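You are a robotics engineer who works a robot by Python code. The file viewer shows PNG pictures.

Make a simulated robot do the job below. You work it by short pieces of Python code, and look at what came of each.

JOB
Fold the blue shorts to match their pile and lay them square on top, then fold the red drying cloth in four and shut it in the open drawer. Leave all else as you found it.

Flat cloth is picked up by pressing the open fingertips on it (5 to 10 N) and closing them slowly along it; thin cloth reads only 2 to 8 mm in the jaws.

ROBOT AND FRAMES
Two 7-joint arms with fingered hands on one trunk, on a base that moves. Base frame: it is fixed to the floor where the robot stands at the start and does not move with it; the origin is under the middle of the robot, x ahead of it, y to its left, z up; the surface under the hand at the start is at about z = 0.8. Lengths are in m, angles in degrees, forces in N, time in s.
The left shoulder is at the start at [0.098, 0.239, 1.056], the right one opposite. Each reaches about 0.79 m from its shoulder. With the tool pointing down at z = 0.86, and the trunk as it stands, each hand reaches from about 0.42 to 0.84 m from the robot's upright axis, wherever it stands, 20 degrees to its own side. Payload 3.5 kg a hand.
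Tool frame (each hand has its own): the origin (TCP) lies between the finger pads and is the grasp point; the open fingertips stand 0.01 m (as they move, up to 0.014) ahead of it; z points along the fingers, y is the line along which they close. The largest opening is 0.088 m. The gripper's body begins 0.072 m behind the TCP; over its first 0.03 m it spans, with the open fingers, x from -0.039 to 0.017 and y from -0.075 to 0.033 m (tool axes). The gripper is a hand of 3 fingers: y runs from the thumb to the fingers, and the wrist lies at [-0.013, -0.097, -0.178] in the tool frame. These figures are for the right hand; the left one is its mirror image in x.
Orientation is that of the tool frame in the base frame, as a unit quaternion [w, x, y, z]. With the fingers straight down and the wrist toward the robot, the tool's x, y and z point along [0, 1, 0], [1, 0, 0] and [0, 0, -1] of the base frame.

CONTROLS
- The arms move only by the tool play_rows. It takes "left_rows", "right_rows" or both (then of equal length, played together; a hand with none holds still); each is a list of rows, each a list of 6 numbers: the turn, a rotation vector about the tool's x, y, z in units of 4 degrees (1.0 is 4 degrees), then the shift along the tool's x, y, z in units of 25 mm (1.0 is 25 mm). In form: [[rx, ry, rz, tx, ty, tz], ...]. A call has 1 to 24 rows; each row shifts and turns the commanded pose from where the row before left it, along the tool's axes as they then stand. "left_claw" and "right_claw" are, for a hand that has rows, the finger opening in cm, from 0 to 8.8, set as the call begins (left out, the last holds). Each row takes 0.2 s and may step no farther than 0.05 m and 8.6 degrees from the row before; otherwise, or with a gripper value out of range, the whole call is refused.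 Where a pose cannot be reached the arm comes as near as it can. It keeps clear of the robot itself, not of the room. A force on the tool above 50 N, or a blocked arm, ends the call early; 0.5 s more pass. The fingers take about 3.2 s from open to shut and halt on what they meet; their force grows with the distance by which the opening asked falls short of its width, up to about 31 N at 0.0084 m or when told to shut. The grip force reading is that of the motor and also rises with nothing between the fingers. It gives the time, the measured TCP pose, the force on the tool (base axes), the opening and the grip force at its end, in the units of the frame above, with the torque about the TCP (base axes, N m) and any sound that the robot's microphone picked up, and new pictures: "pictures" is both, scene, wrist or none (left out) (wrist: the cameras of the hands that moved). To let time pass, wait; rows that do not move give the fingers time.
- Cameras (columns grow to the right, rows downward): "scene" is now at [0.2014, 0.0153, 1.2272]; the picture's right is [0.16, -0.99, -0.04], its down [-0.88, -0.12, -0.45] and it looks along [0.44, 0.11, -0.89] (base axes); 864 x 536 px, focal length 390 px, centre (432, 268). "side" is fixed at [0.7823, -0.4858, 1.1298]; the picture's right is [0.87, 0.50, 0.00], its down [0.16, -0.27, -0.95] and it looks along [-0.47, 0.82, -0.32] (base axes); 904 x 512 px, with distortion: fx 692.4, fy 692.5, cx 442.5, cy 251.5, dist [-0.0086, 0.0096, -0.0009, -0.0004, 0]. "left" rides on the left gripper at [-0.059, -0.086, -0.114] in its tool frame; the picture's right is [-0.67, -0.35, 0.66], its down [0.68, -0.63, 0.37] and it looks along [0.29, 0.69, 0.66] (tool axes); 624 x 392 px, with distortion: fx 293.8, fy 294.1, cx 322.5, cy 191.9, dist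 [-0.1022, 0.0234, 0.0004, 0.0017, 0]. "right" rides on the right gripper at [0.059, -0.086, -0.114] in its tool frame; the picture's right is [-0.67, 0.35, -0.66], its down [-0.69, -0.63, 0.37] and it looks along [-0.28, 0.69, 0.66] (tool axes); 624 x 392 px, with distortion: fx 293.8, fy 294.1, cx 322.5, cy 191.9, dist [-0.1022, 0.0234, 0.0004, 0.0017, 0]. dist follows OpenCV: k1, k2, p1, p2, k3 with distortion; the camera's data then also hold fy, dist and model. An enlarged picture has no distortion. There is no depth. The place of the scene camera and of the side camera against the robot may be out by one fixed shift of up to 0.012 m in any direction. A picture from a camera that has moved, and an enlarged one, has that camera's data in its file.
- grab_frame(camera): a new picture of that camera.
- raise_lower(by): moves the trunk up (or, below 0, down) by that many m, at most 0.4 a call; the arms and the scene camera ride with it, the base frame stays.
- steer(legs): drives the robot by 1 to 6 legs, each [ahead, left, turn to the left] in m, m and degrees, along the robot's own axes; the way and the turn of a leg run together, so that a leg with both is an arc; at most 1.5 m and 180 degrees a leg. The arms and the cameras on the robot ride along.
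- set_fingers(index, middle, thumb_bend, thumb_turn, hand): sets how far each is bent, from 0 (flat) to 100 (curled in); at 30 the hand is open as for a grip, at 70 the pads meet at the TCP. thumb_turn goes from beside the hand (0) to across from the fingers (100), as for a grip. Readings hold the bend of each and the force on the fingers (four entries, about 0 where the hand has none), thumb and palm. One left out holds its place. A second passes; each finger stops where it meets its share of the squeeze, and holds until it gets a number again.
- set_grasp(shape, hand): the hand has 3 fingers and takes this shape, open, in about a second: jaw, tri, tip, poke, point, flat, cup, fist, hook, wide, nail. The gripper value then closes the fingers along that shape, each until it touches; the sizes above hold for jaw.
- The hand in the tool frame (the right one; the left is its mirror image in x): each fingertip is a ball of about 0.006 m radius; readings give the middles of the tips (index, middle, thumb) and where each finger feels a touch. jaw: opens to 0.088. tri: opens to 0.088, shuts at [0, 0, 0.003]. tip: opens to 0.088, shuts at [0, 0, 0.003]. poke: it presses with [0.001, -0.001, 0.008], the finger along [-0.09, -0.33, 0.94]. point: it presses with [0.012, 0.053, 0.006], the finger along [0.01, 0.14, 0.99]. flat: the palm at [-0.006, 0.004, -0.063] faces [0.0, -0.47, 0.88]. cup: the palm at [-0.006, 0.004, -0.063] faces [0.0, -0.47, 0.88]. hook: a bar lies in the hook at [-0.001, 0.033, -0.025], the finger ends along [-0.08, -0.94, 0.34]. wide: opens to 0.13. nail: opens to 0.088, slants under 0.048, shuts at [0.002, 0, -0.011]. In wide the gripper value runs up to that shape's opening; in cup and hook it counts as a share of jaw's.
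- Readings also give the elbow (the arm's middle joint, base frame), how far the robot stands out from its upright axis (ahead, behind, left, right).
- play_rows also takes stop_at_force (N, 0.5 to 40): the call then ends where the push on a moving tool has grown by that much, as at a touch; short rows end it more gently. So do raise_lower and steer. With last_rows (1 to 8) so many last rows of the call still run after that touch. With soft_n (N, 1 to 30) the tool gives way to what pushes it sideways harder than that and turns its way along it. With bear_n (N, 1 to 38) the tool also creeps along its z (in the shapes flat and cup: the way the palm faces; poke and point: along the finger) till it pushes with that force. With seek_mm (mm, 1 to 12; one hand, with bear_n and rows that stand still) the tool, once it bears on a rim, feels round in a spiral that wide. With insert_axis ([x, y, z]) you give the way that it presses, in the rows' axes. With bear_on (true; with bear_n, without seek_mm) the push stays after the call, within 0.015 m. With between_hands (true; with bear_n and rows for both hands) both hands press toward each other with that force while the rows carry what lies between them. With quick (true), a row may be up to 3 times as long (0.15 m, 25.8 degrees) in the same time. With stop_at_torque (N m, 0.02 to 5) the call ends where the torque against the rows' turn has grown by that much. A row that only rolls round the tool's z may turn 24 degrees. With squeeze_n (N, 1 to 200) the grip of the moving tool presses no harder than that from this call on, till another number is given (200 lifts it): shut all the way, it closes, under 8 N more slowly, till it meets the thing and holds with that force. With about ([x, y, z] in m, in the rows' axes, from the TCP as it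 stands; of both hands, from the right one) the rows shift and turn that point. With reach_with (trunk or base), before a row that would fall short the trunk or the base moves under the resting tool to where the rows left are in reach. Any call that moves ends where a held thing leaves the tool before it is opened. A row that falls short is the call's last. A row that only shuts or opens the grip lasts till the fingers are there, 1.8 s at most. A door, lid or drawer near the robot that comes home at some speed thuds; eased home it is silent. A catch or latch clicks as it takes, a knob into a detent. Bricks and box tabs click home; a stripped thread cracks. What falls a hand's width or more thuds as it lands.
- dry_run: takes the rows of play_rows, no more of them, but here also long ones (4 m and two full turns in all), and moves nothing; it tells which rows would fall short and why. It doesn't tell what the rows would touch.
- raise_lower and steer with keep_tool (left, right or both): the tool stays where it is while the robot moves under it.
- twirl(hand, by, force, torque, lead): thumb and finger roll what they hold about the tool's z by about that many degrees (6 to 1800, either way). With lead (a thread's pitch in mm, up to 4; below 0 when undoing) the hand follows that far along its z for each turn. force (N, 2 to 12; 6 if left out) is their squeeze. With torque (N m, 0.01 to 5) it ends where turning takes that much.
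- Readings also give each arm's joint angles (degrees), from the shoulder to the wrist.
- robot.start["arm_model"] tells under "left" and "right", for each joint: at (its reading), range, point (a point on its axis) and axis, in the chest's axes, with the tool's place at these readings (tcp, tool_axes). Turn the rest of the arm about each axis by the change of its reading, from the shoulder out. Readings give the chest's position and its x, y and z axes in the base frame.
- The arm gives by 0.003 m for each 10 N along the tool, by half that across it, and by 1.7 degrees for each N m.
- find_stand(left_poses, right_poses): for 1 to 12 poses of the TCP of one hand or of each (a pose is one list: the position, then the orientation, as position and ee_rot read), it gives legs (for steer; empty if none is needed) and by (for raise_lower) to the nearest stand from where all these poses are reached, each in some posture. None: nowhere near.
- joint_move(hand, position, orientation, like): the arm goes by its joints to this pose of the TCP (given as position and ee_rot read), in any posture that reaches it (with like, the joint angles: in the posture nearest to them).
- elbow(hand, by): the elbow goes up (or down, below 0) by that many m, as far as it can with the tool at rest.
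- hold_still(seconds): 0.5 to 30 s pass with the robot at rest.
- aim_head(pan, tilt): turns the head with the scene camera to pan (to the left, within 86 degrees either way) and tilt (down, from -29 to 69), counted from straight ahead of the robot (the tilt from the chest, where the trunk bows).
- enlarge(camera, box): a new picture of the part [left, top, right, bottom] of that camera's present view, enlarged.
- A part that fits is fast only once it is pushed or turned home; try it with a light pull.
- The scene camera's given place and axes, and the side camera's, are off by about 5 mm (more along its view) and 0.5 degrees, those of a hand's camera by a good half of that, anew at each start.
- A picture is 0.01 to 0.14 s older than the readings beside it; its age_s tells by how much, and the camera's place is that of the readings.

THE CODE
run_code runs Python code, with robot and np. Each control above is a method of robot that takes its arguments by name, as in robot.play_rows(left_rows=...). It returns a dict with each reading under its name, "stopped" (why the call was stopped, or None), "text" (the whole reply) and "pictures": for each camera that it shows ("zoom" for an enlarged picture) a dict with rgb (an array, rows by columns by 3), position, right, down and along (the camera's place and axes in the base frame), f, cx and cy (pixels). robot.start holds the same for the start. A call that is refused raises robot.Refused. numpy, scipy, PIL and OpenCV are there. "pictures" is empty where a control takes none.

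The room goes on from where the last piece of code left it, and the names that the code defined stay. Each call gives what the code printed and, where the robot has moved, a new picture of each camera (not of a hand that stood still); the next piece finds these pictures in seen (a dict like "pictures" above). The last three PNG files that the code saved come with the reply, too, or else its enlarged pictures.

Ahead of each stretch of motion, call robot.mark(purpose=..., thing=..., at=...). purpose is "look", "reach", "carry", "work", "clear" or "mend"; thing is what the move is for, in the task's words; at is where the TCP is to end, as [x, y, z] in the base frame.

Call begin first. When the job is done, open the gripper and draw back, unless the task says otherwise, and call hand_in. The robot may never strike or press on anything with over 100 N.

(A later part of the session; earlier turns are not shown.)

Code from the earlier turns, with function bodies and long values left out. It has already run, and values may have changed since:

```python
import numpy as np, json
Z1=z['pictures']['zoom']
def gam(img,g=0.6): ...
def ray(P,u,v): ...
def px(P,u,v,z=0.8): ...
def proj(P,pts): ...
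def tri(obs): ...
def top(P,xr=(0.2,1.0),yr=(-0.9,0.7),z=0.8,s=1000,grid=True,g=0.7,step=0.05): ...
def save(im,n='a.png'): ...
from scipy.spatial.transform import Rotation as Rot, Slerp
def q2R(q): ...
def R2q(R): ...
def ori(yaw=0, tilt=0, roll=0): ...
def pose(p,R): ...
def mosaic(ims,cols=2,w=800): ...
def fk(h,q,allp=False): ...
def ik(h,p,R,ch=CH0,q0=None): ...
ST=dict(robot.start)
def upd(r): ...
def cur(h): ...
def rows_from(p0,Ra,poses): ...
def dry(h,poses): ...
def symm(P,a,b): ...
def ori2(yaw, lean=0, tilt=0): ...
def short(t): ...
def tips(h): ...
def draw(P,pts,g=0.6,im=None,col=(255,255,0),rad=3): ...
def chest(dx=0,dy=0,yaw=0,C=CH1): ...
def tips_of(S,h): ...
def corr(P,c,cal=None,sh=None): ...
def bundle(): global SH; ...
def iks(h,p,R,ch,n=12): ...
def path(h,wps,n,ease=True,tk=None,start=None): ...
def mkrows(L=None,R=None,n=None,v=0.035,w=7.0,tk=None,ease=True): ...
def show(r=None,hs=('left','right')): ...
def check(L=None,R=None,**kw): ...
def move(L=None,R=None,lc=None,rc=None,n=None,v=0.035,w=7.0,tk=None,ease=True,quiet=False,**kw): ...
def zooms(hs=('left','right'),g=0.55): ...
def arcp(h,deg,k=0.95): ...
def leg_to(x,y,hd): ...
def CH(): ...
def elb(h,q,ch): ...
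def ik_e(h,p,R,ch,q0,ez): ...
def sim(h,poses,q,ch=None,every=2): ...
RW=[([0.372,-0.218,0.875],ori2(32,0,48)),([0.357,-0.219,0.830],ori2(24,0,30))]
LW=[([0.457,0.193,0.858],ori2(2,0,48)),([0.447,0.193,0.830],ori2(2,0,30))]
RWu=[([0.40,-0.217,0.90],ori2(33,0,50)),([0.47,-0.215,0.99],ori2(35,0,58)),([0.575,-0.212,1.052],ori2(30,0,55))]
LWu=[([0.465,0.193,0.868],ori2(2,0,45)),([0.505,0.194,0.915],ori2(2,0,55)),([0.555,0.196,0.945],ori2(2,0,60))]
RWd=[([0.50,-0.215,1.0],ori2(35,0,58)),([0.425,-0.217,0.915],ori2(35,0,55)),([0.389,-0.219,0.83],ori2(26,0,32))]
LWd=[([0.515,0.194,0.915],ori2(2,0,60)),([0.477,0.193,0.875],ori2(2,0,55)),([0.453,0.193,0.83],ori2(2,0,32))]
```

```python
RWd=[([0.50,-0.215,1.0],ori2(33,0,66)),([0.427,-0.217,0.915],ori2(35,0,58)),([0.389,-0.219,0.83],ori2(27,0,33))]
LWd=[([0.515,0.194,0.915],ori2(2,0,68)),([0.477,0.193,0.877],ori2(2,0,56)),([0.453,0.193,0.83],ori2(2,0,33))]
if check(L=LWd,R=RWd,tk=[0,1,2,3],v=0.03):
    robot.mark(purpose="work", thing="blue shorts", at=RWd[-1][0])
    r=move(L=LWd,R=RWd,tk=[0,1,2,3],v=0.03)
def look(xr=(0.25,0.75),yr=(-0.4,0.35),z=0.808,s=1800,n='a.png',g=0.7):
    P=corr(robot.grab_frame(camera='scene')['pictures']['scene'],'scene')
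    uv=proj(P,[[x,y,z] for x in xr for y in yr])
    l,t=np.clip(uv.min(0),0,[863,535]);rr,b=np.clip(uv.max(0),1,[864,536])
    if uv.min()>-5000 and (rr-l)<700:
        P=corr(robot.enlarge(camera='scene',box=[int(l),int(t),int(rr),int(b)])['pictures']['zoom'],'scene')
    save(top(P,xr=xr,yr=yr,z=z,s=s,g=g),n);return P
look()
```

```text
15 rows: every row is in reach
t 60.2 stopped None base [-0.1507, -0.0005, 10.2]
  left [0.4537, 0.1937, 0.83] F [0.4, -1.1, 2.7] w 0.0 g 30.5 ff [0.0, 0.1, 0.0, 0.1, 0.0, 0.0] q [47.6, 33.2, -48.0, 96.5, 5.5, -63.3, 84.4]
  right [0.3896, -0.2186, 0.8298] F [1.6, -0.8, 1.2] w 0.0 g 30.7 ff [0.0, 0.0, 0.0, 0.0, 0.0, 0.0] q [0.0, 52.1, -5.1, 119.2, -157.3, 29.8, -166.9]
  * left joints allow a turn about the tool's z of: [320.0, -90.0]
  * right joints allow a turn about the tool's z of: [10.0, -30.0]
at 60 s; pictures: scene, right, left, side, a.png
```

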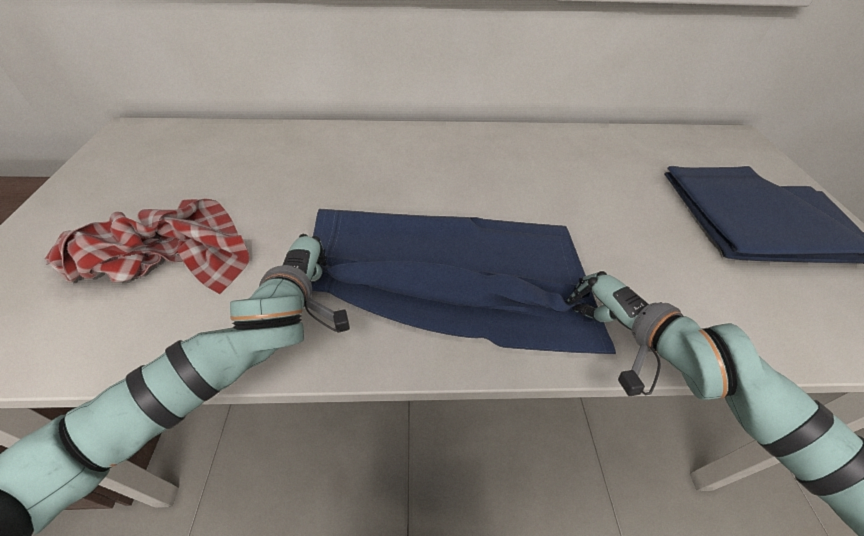

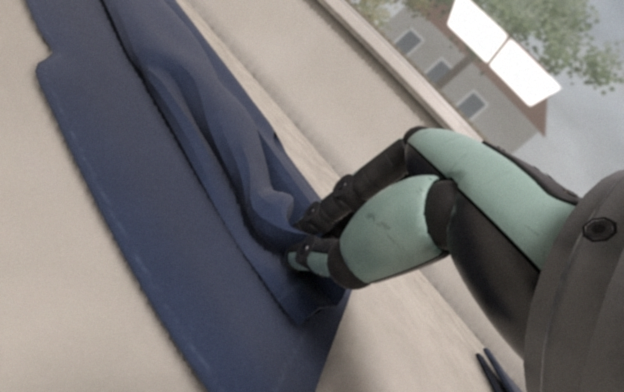

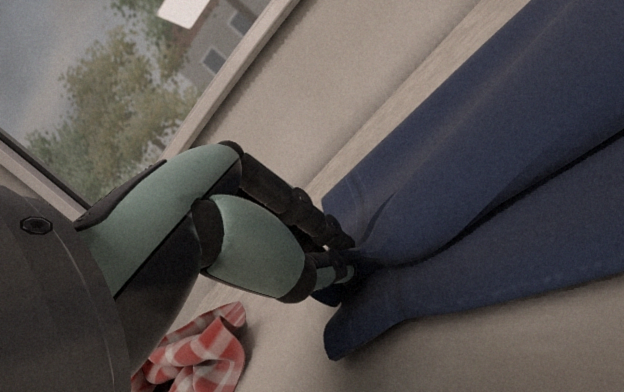

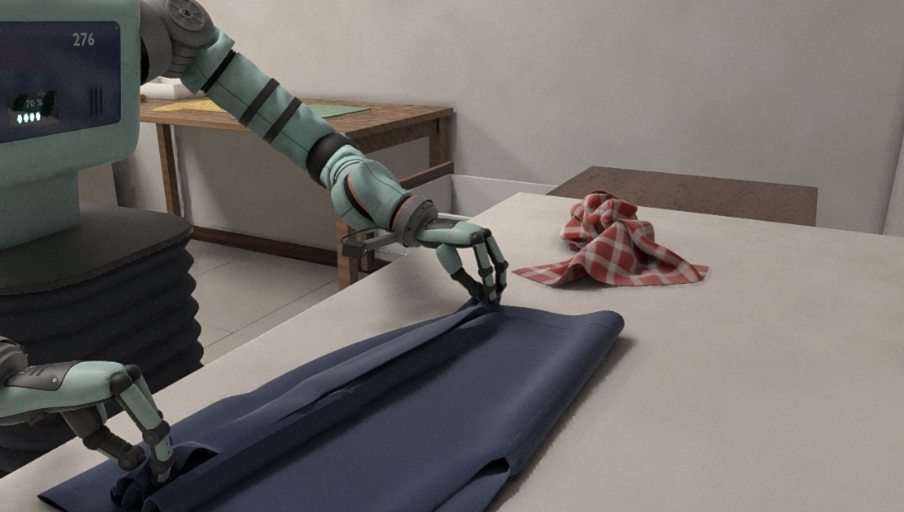

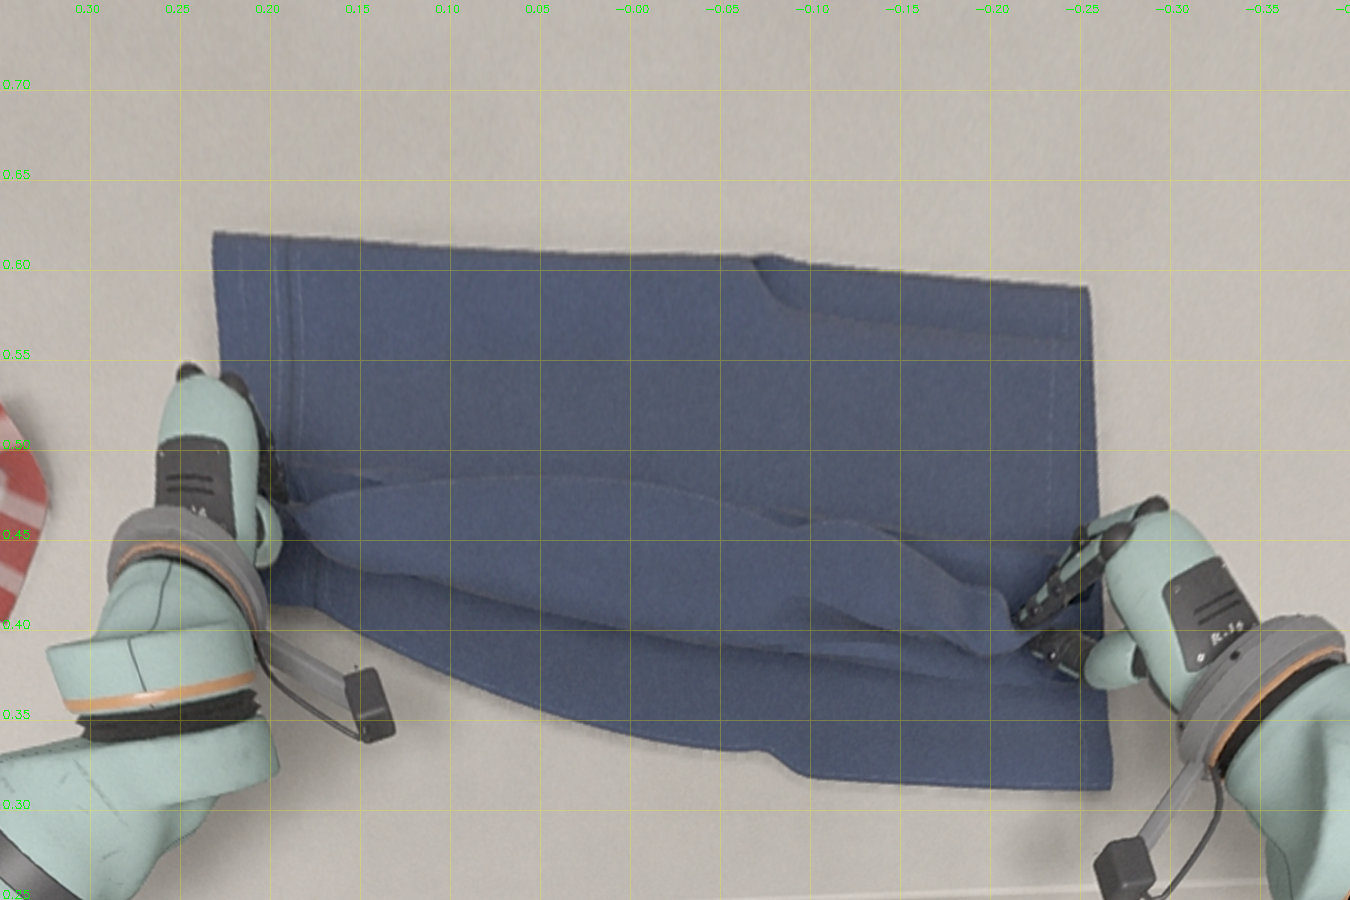

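```python
RWu=[([0.44,-0.217,0.93],ori2(33,0,52)),([0.53,-0.215,1.02],ori2(33,0,58)),([0.635,-0.211,1.058],ori2(28,0,55))]
LWu=[([0.48,0.193,0.88],ori2(2,0,48)),([0.535,0.195,0.935],ori2(2,0,55)),([0.605,0.198,0.962],ori2(2,0,55))]
if check(L=LWu,R=RWu,tk=[0,1,2,3]):
    robot.mark(purpose="mend", thing="blue shorts", at=RWu[-1][0])
    r=move(L=LWu,R=RWu,tk=[0,1,2,3])
    Pa=corr(robot.grab_frame(camera='scene')['pictures']['scene'],'scene')
    zz=robot.enlarge(camera='scene',box=[440,150,640,274])['pictures']['zoom'];save(gam(zz['rgb']))
```

```text
15 rows: every row is in reach
t 64.3 stopped None base [-0.1507, -0.0005, 10.2]
  left [0.6056, 0.1982, 0.961] F [-1.1, -1.5, -0.6] w 0.0 g 30.7 ff [0.0, 0.1, 0.0, 0.0, 0.1, 0.0] q [67.5, 23.7, -44.8, 63.4, -23.0, -39.5, 96.1]
  right [0.6354, -0.2092, 1.0576] F [1.9, 0.8, 0.4] w 0.0 g 30.8 ff [0.1, 0.0, 0.0, 0.0, 0.0, 0.0] q [62.2, 69.2, -45.5, 75.8, -130.1, -0.8, -148.2]
  * left joints allow a turn about the tool's z of: [110.0, -90.0]
  * right joints allow a turn about the tool's z of: [0.0, 0.0]
at 64 s; pictures: scene, right, left, side, a.png
```

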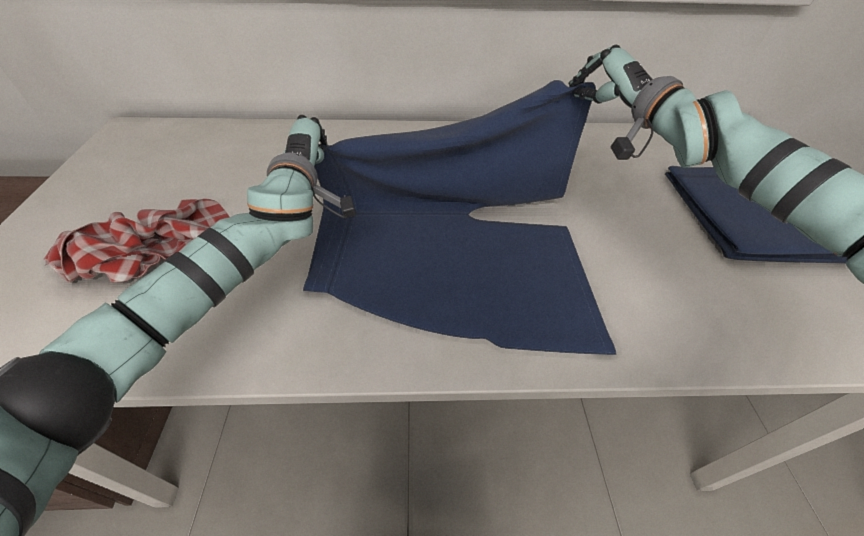

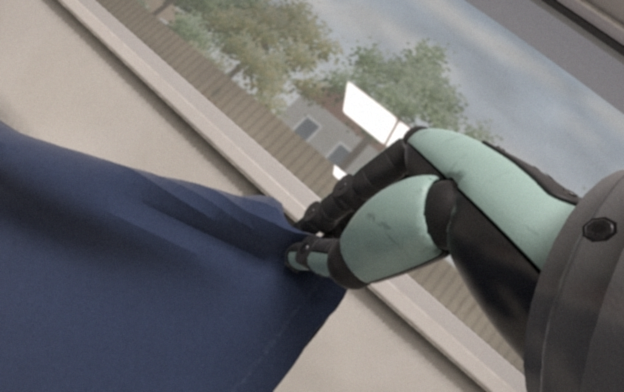

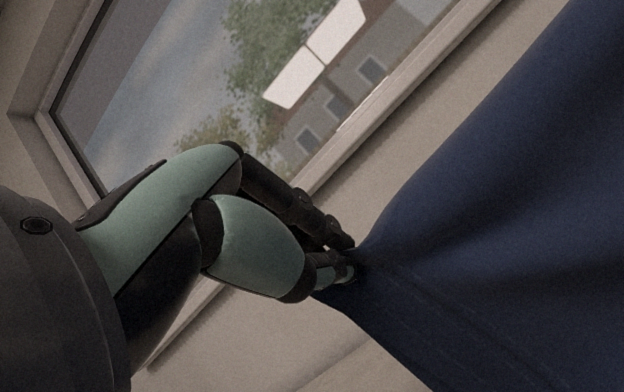

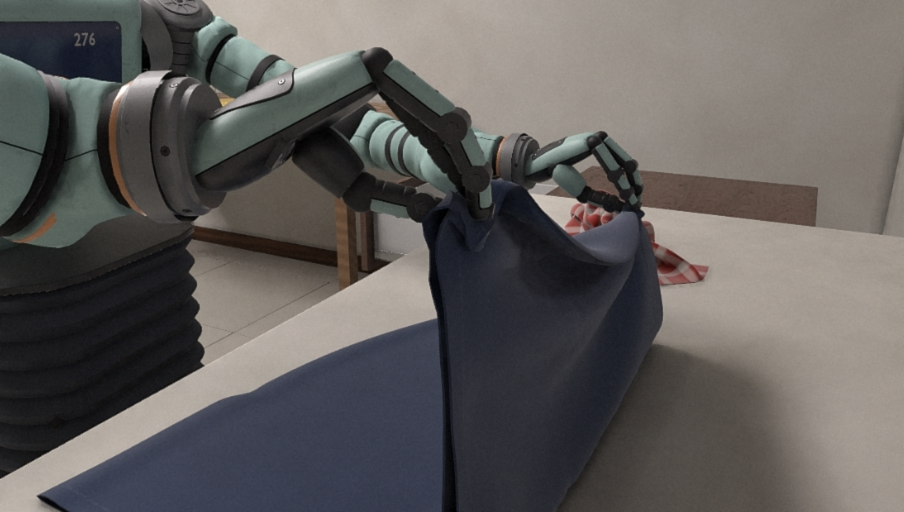

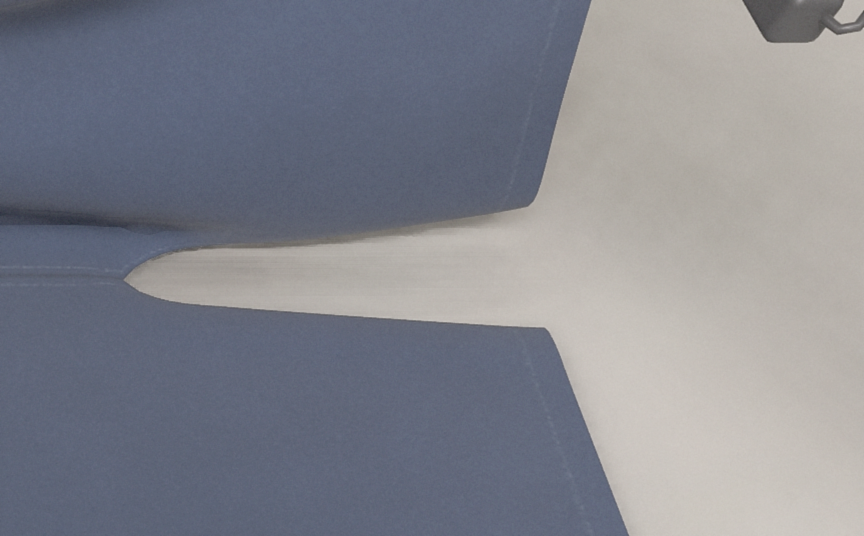

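```python
Pz=corr(zz,'scene');print([px(Pz,531,205,z).round(3) for z in (0.805,0.82,0.83,0.84)],px(Pz,546,328,0.803))
RWd=[([0.605,-0.215,1.04],ori2(30,0,56)),([0.585,-0.217,1.018],ori2(32,0,57)),([0.50,-0.220,0.955],ori2(35,0,58)),([0.42,-0.221,0.89],ori2(35,0,52)),([0.358,-0.221,0.83],ori2(29,0,33))]
LWd=[([0.588,0.198,0.95],ori2(2,0,55)),([0.575,0.197,0.937],ori2(2,0,55)),([0.525,0.196,0.90],ori2(2,0,55)),([0.48,0.195,0.866],ori2(2,0,50)),([0.445,0.194,0.83],ori2(2,0,33))]
tk=[0,0.5,0.9,1.9,2.9,3.8]
if check(L=LWd,R=RWd,tk=tk,v=0.025):
    robot.mark(purpose="work", thing="blue shorts", at=RWd[-1][0])
    r=move(L=LWd,R=RWd,tk=tk,v=0.025)
    look()
```

```text
[array([ 0.683, -0.269,  0.805]), array([ 0.663, -0.261,  0.82 ]), array([ 0.65 , -0.255,  0.83 ]), array([ 0.637, -0.249,  0.84 ])] [ 0.59557738 -0.25771945  0.803     ]
22 rows: every row is in reach
t 70.2 stopped None base [-0.1507, -0.0005, 10.2]
  left [0.4442, 0.1946, 0.8304] F [1.0, -2.1, 1.6] w 0.0 g 31.1 ff [0.0, 0.0, 0.1, 0.0, 0.1, 0.0] q [45.6, 33.1, -46.3, 99.0, 6.3, -64.8, 83.0]
  right [0.3568, -0.2202, 0.8306] F [1.2, -0.2, 0.1] w 0.0 g 30.6 ff [0.0, 0.0, 0.0, 0.0, 0.1, 0.1] q [-6.3, 54.9, -3.8, 124.2, -157.7, 27.2, -164.6]
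  * left joints allow a turn about the tool's z of: [320.0, -80.0]
  * right joints allow a turn about the tool's z of: [10.0, -100.0]
at 70 s; pictures: scene, right, left, side, a.png
```

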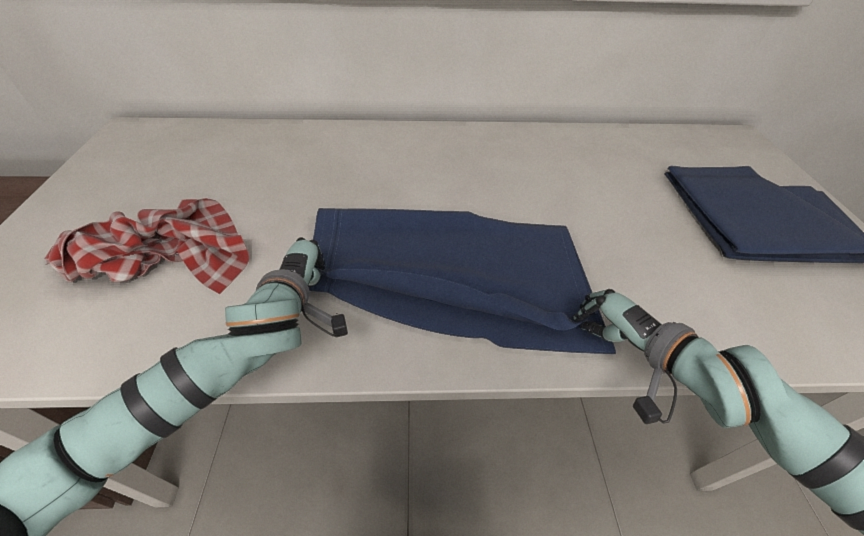

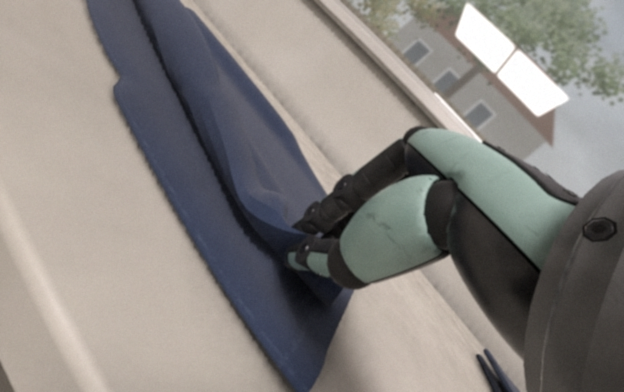

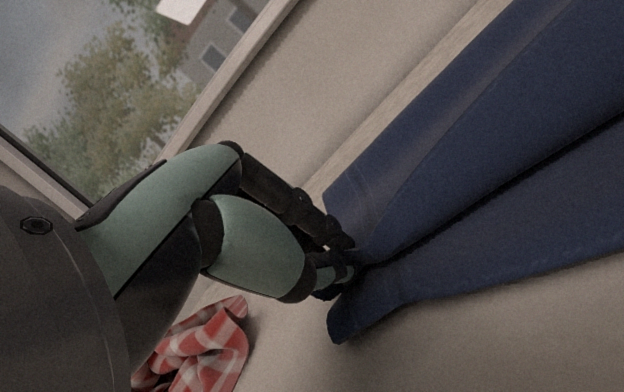

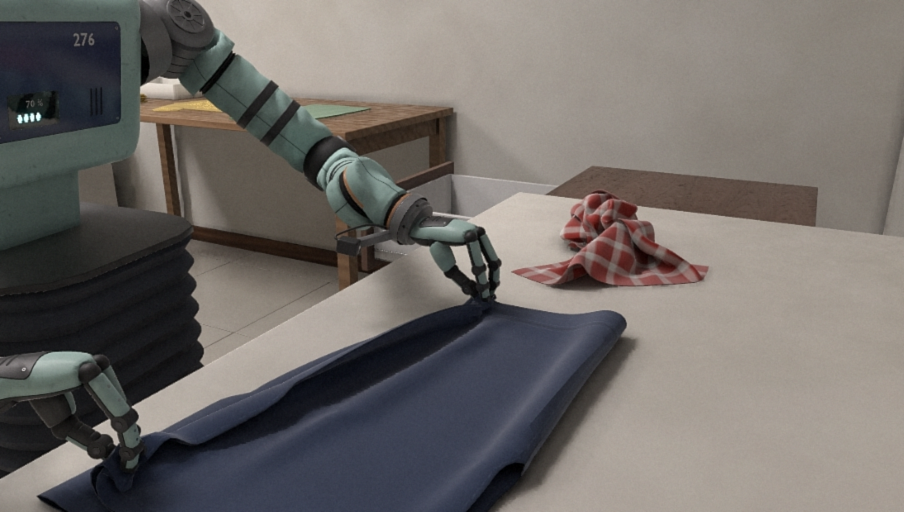

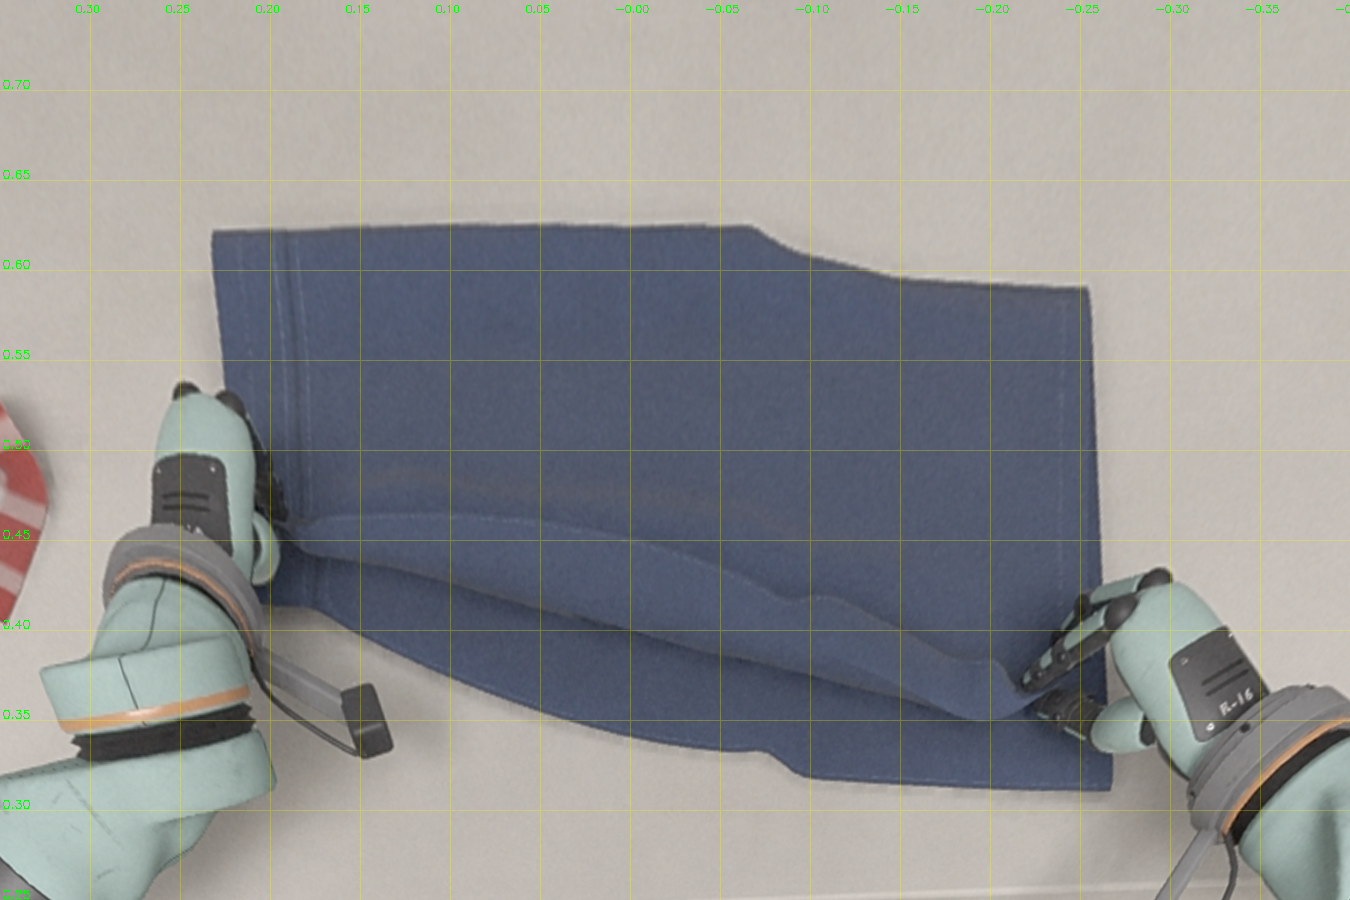

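```python
pl,Rl=cur('left');pr,Rr=cur('right')
LW=[(pl+[0,0,0.006],Rl),(pl+[-0.03,0.004,0.016],Rl),(pl+[-0.05,0.02,0.07],ori2(2,0,25))]
RW=[(pr+[0,0,0.006],Rr),(pr+[-0.025,-0.004,0.016],ori2(33,0,33)),(pr+[-0.02,-0.02,0.08],ori2(38,0,30))]
tk=[0,1.2,2.2,3.2]
if check(L=LW,R=RW,tk=tk,n=14):
    robot.mark(purpose="clear", thing="blue shorts", at=[float(a) for a in RW[-1][0]])
    r=move(L=LW,R=RW,tk=tk,n=14,lc=4.5,rc=4.5,ease=False)
    look()
```

```text
14 rows: every row is in reach
t 75.2 stopped None base [-0.1507, -0.0005, 10.2]
  left [0.3936, 0.215, 0.9003] F [-0.7, -1.1, -0.8] w 0.0455 g 0.0 ff [0.0, 0.0, 0.1, 0.1, 0.1, 0.0] q [46.8, 41.2, -39.0, 116.7, 32.6, -85.4, 80.4]
  right [0.3373, -0.2411, 0.9102] F [0.0, -0.6, -0.5] w 0.0452 g 0.1 ff [0.0, 0.0, 0.1, 0.0, 0.1, 0.0] q [-18.4, 84.6, 8.3, 128.7, -134.8, 12.8, -154.5]
  * left joints allow a turn about the tool's z of: [300.0, -90.0]
  * right joints allow a turn about the tool's z of: [30.0, -20.0]
at 75 s; pictures: scene, right, left, side, a.png
```

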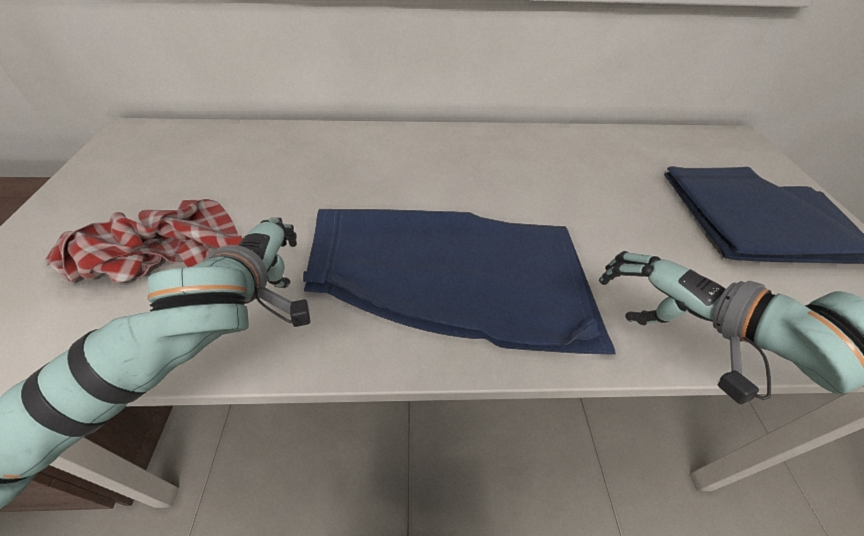

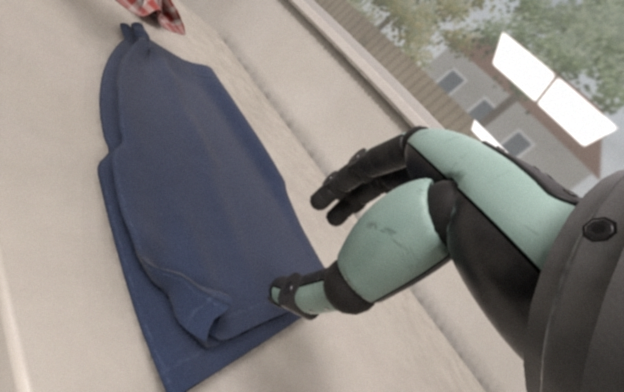

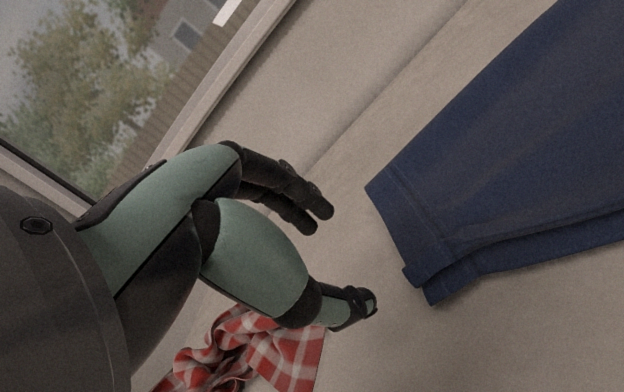

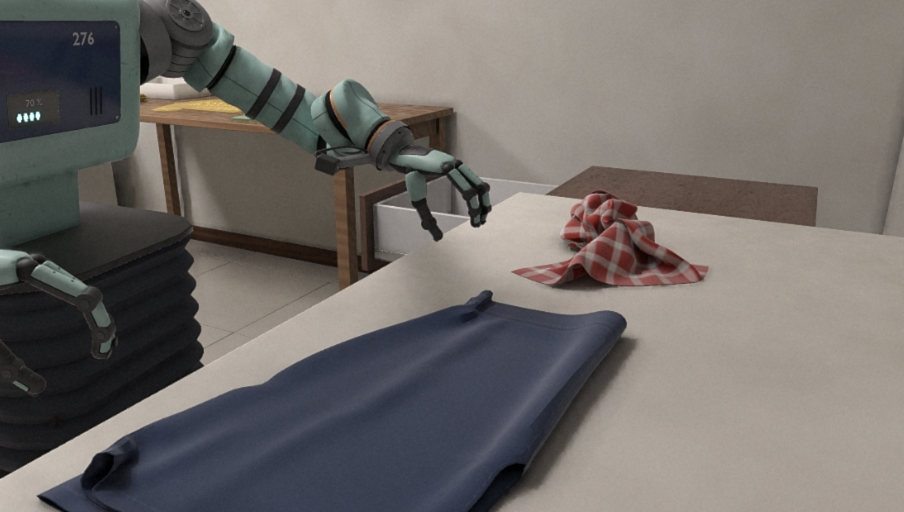

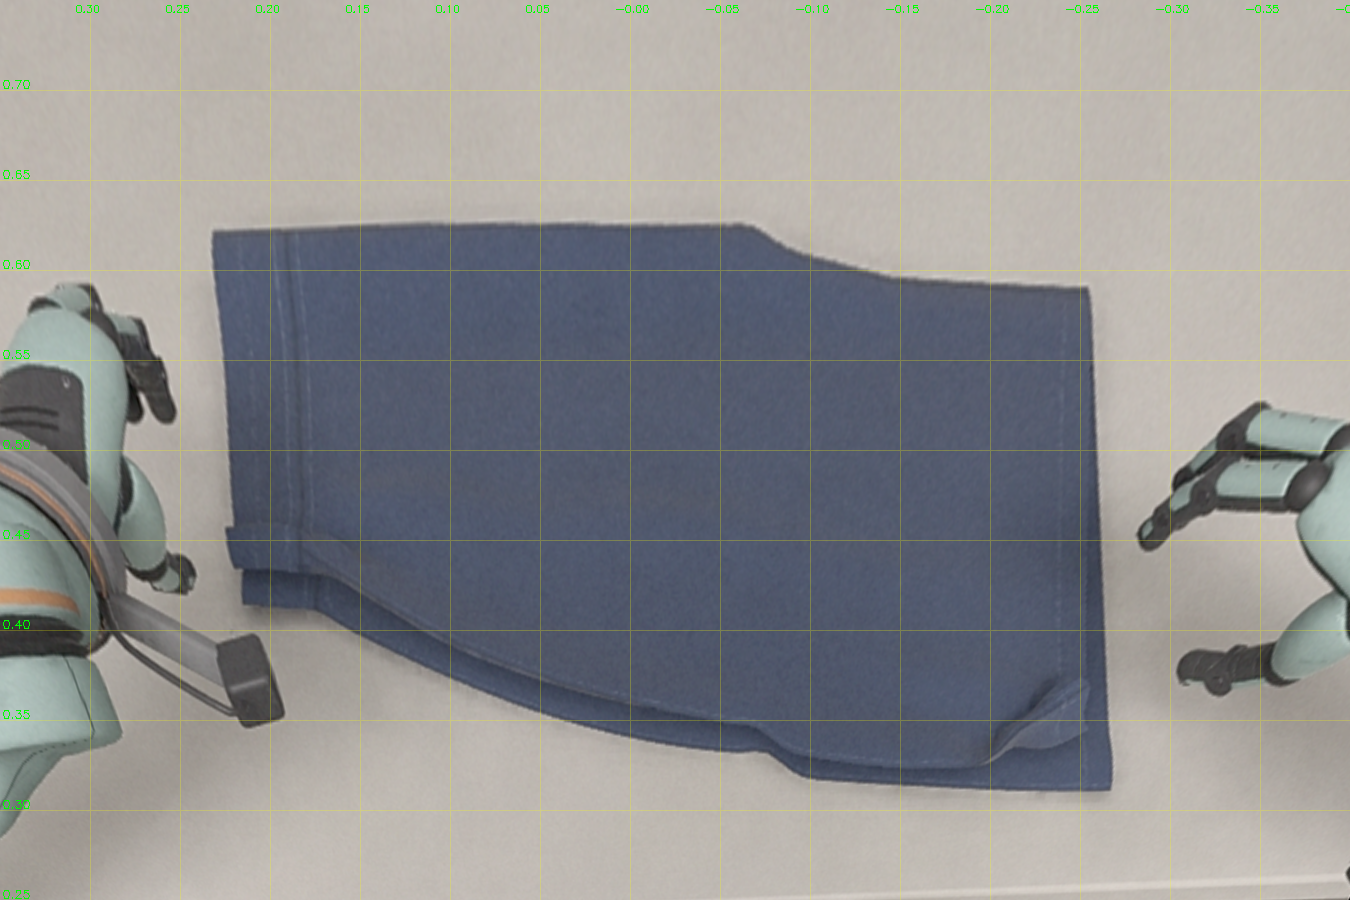

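```python
def zoom(c,box): return corr(robot.enlarge(camera=c,box=box)['pictures']['zoom'],c)
za=zoom('side',[30,410,190,510]);zb=zoom('right',[140,250,300,350]);zc_=zoom('left',[350,200,510,320]);ZP=zoom('scene',[650,150,864,283])
save(mosaic([gam(z['rgb']) for z in (za,zb,zc_)]+[gam(zoom('side',[440,270,640,390])['rgb'])]),'a.png')
save(gam(ZP['rgb']),'b.png')
```

```text
at 75 s; pictures: a.png, b.png
```

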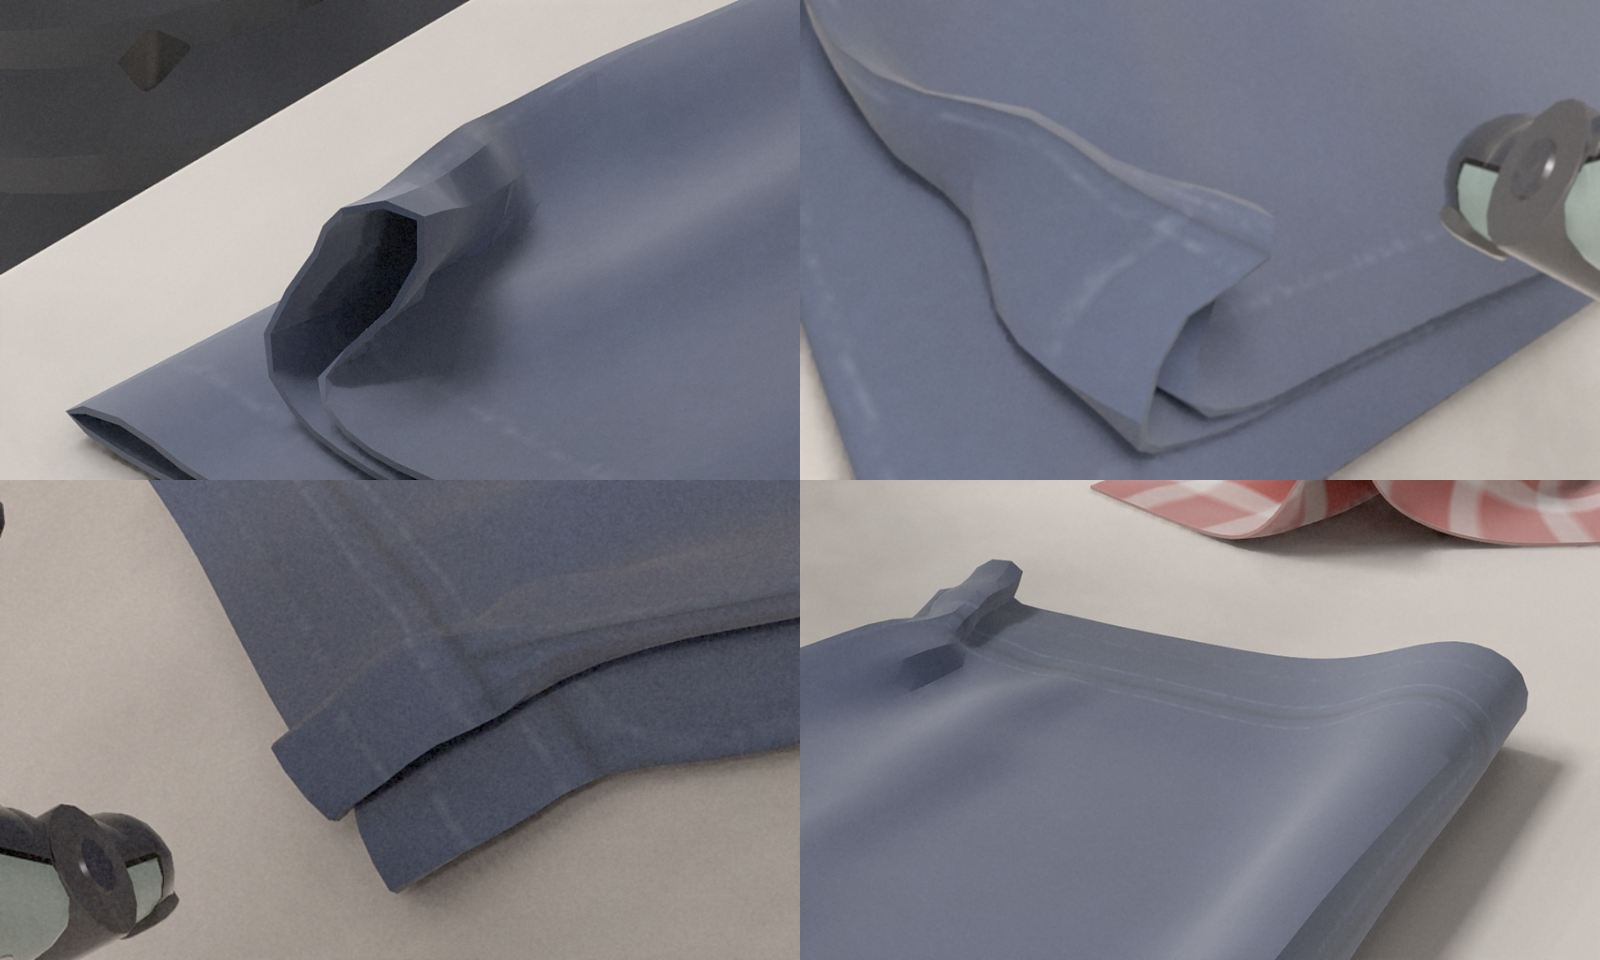

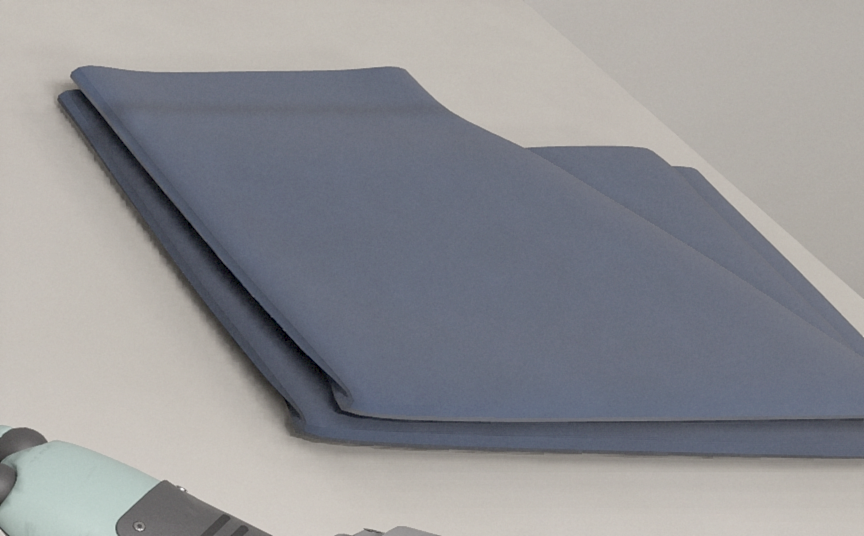

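```python
Z1c=corr(Z1,'scene')
for n,a,b in (('top far-left',(68,152),(71,76)),('top waist right',(325,69),(403,68)),('top near-left',(432,428),(343,412)),('top hem outer',(515,96),(650,148)),('low hem outer',(548,104),(694,168)),('low near-left',(405,462),(297,436)),('low far-left',(66,180),(58,98)),('band end',(378,103),(443,106))):
    p,e=tri([(Z1c,*a),(ZP,*b)]);print(n,p.round(3),np.round(e,4))
print('top near-right',px(Z1c,766,268,0.828),'low near-right',px(Z1c,757,312,0.806))
save(np.hstack([top(Z1c,xr=(0.44,0.84),yr=(-0.9,-0.48),z=0.83,s=1800)[:719,:755],top(ZP,xr=(0.44,0.84),yr=(-0.9,-0.48),z=0.83,s=1800)[:719,:755]]))
def m2(z,u,v): 
    H,W=z['rgb'].shape[:2];return (z,u*W/800,v*H/480)
print('ear tip',tri([m2(za,418,218),m2(zb,470,258)]),'ear crease',tri([m2(za,267,340),m2(zb,345,425)]))
```

```text
top far-left [ 0.793 -0.534  0.812] [0.0003 0.0003]
top waist right [ 0.78  -0.707  0.831] [0.0002 0.0002]
top near-left [ 0.518 -0.545  0.821] [0.0008 0.0008]
top hem outer [ 0.725 -0.819  0.821] [0.0006 0.0006]
low hem outer [ 0.713 -0.838  0.818] [0.0002 0.0002]
low near-left [ 0.521 -0.537  0.802] [0.0008 0.0008]
low far-left [ 0.78  -0.525  0.805] [0. 0.]
band end [ 0.697 -0.662  0.863] [0.0004 0.0004]
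top near-right [ 0.52318508 -0.81135096  0.828     ] low near-right [ 0.51487231 -0.80913039  0.806     ]
ear tip (array([ 0.35532579, -0.23402954,  0.83376373]), [np.float64(0.0034294110244952277), np.float64(0.003429411024495295)]) ear crease (array([ 0.33788469, -0.24859219,  0.81776008]), [np.float64(9.244806485946507e-05), np.float64(9.244806485961182e-05)])
at 75 s; pictures: a.png
```

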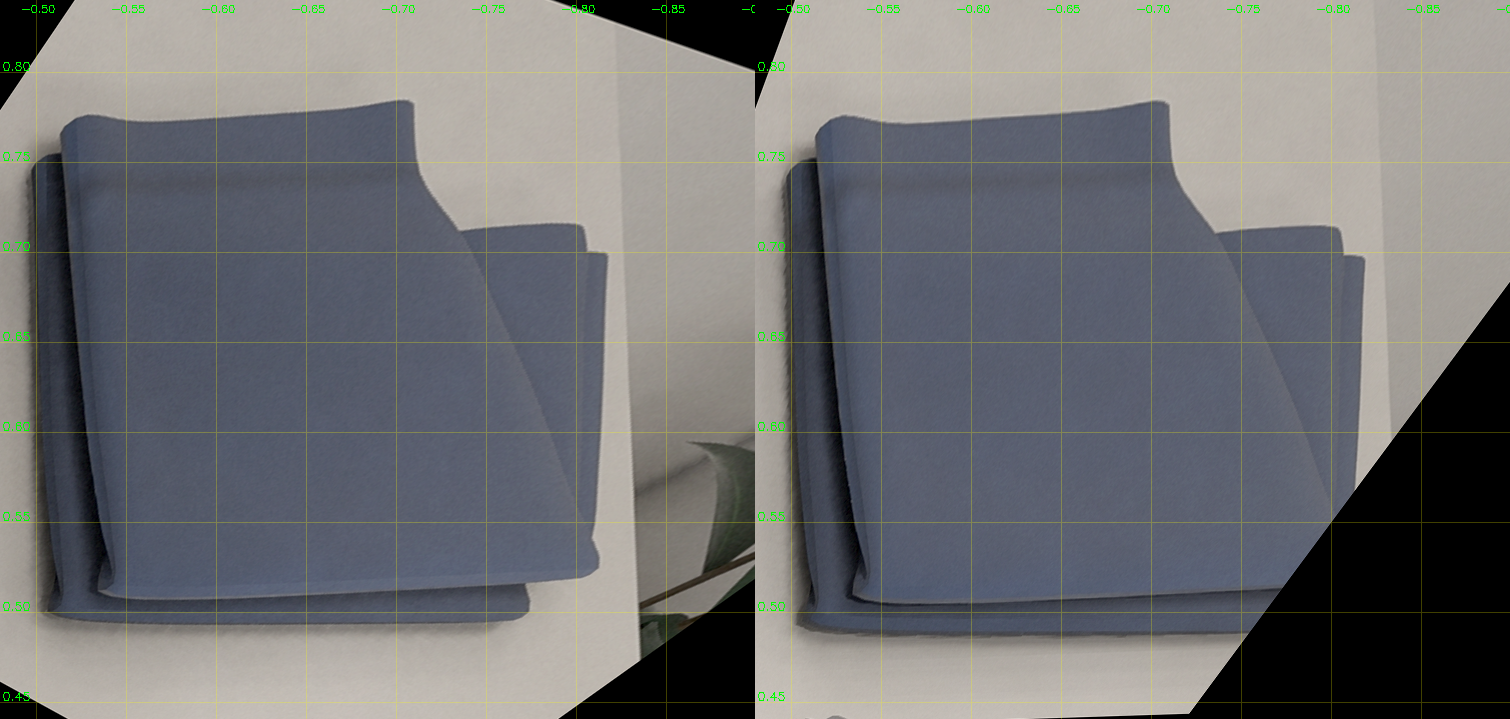

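```python
def chest_at(x,y,hd):
    bx,by,bh=ST['robot x, y, heading'];c,M=CH()
    Rz=Rot.from_euler('z',hd-bh,degrees=True).as_matrix()
    return (Rz@(c-[bx,by,0])+[x,y,0],Rz@M)
def ikA(h,p,R,ch,seeds=None):
    seeds=seeds or [[70,55,-55,90,70,-80,50],[90,60,-80,90,100,-60,80],[40,40,-30,100,30,-60,30]]
    out=[ik(h,p,R,ch,s) for s in seeds];out.sort(key=lambda o:round(o[1]+3*o[2]));return out[0]
ch=chest_at(-0.04,0.0,15)
E0=([0.385,-0.222,0.87],ori2(100))
q,e,a=ikA('right',*E0,ch);print(q.round(0),e,a,elb('right',q,ch))
W=[([0.335,-0.235,0.82],ori2(100)),([0.42,-0.05,0.9],ori2(95)),([0.515,0.21,0.85],ori2(92)),([0.515,0.21,0.815],ori2(92)),([0.52,0.1,0.97],ori2(92,0,15)),([0.523,-0.045,1.02],ori2(92,0,35)),([0.53,-0.28,0.84],ori2(92,0,33))]
sim('right',path('right',W,40,start=E0),q,ch,every=3)
```

```text
[ 34. 103. -45. 120. 146. -56. -61.] 0.0019042383573812563 0.0008600020769683074 [ 0.21695464 -0.48512971  1.16903789]
0 [ 31. 104. -46. 122. 145. -51. -66.] 0.0 0.0 [ 0.21 -0.49  1.17]
3 [ 25. 105. -49. 126. 141. -42. -72.] 0.0 0.0 [ 0.2  -0.49  1.17]
6 [ 35. 100. -48. 127. 131. -47. -51.] 0.0 0.0 [ 0.22 -0.48  1.15]
9 [ 57.  81. -52. 122. 121. -60. -18.] 0.0 0.0 [ 0.3  -0.44  1.11]
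12 [ 71.  60. -59. 107. 113. -66.  -5.] 0.0 0.0 [ 0.37 -0.34  1.08]
15 [ 81.  35. -63.  78. 110. -67.  -7.] 0.0 0.0 [ 0.4  -0.21  1.06]
18 [ 82.  20. -63.  54. 109. -64. -18.] 0.0 0.0 [ 0.38 -0.13  1.04]
21 [ 78.  31. -59.  70. 111. -62. -17.] 0.0 0.0 [ 0.39 -0.2   1.04]
24 [ 73.  50. -48.  88. 124. -64. -18.] 0.0 0.0 [ 0.38 -0.3   1.07]
27 [ 56.  63. -29.  93. 144. -67. -34.] 0.0 0.0 [ 0.34 -0.38  1.05]
30 [ 43.  69. -19.  90. 157. -77. -43.] 0.0 0.0 [ 0.3  -0.43  1.04]
33 [ 34.  68. -10.  82. 162. -90. -47.] 0.0 0.0 [ 0.27 -0.44  1.02]
36 [  29.   61.   -3.   71.  162. -105.  -50.] 0.0 0.0 [ 0.26 -0.43  0.98]
39 [  30.   56.   -2.   55.  162. -116.  -56.] 0.0 0.0 [ 0.27 -0.41  0.97]
at 75 s; pictures: none, as the robot has not moved
```

```python
for seed in ([34,103,-45,120,-90,56,170],[34,103,-45,120,-90,56,-170]):
    q,e,a=ik('right',*E0,ch,seed);print(q.round(0),round(e,1),round(a,1))
    sim('right',path('right',W,40,start=E0),q,ch,every=5)
print('A, less yaw')
E1=([0.385,-0.222,0.87],ori2(80))
W1=[([0.335,-0.235,0.82],ori2(80)),([0.42,-0.05,0.9],ori2(85)),([0.515,0.21,0.85],ori2(88)),([0.515,0.21,0.815],ori2(88)),([0.52,0.1,0.97],ori2(88,0,15)),([0.523,-0.045,1.02],ori2(85,0,25)),([0.53,-0.28,0.84],ori2(85,0,20))]
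q,e,a=ikA('right',*E1,ch);sim('right',path('right',W1,40,start=E1),q,ch,every=4)
```

```text
[ 26. 101. -35. 119. -67.  58.  90.] 0.0 0.0
0 [ 22. 103. -36. 122. -64.  53.  88.] 0.0 0.0 [ 0.21 -0.49  1.17]
5 [ 21. 102. -39. 127. -69.  46.  97.] 0.0 0.0 [ 0.21 -0.49  1.16]
10 [  58.   72.  -48.  118. -100.   68.  133.] 0.0 0.0 [ 0.32 -0.41  1.08]
15 [  79.   34.  -60.   77. -110.   70.  135.] 0.0 0.0 [ 0.39 -0.21  1.05]
20 [  77.   23.  -58.   61. -108.   63.  127.] 0.0 0.0 [ 0.38 -0.16  1.02]
25 [ 65.  52. -37.  91. -91.  69. 122.] 0.0 0.0 [ 0.37 -0.32  1.04]
30 [ 42.  66. -14.  90. -71.  80.  95.] 0.0 0.0 [ 0.3  -0.42  1.03]
35 [ 31.  69. -13.  75. -69.  95.  68.] 0.0 0.0 [ 0.26 -0.45  1.02]
39 [ 32.  65. -21.  55. -73. 106.  45.] 0.0 0.0 [ 0.27 -0.43  1.  ]
[ -34.  145.   -2.  115. -148.  -44. -123.] 0.0 0.0
0 [ -36.  143.   -2.  118. -149.  -40. -127.] 0.0 0.0 [ 0.27 -0.37  1.28]
5 [ -40.  141.    2.  122. -150.  -31. -132.] 0.0 0.0 [ 0.28 -0.38  1.27]
10 [ -49.  145.   36.  115. -162.  -25. -100.] 13.7 8.1 [ 0.3  -0.35  1.26]
15 [ -64.  145.   61.  115. -162.   -3. -108.] 152.1 23.3 [ 0.32 -0.35  1.23]
20 [ -64.  145.   61.  115. -162.   -2. -108.] 212.5 20.1 [ 0.32 -0.35  1.23]
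25 [ -64.  145.   65.   97. -162.  -31.  -88.] 41.5 7.9 [ 0.32 -0.35  1.23]
30 [ -64.  139.   49.   81. -134.  -71.  -94.] 0.0 0.0 [ 0.3  -0.38  1.22]
35 [ -64.  145.   18.   73. -107.  -93. -108.] 10.3 2.9 [ 0.31 -0.37  1.22]
39 [ -64.  145.    8.   78. -105.  -85. -124.] 46.0 12.6 [ 0.31 -0.37  1.22]
A, less yaw
0 [ 51. 111. -73. 129. 135. -30. -55.] 0.0 0.0 [ 0.2  -0.48  1.2 ]
4 [ 47. 110. -77. 133. 129. -23. -58.] 0.0 0.0 [ 0.2  -0.49  1.2 ]
8 [ 65.  94. -70. 131. 111. -41. -14.] 0.0 0.0 [ 0.27 -0.46  1.16]
12 [ 80.  65. -73. 111. 106. -53.   4.] 0.0 0.0 [ 0.37 -0.35  1.12]
16 [ 87.  31. -73.  70. 111. -57.  -5.] 0.0 0.0 [ 0.4  -0.17  1.08]
20 [ 82.  27. -71.  64. 110. -53. -15.] 0.0 0.0 [ 0.39 -0.17  1.05]
24 [ 79.  55. -58.  91. 123. -54. -16.] 0.0 0.0 [ 0.39 -0.31  1.1 ]
28 [ 61.  76. -41.  99. 144. -57. -33.] 0.0 0.0 [ 0.32 -0.42  1.1 ]
32 [ 46.  85. -33.  94. 159. -67. -48.] 0.0 0.0 [ 0.27 -0.46  1.11]
36 [ 32.  81. -26.  83. 162. -76. -60.] 0.0 0.0 [ 0.25 -0.47  1.07]
39 [ 29.  75. -26.  72. 162. -82. -67.] 0.0 0.0 [ 0.25 -0.46  1.04]
at 75 s; pictures: none, as the robot has not moved
```

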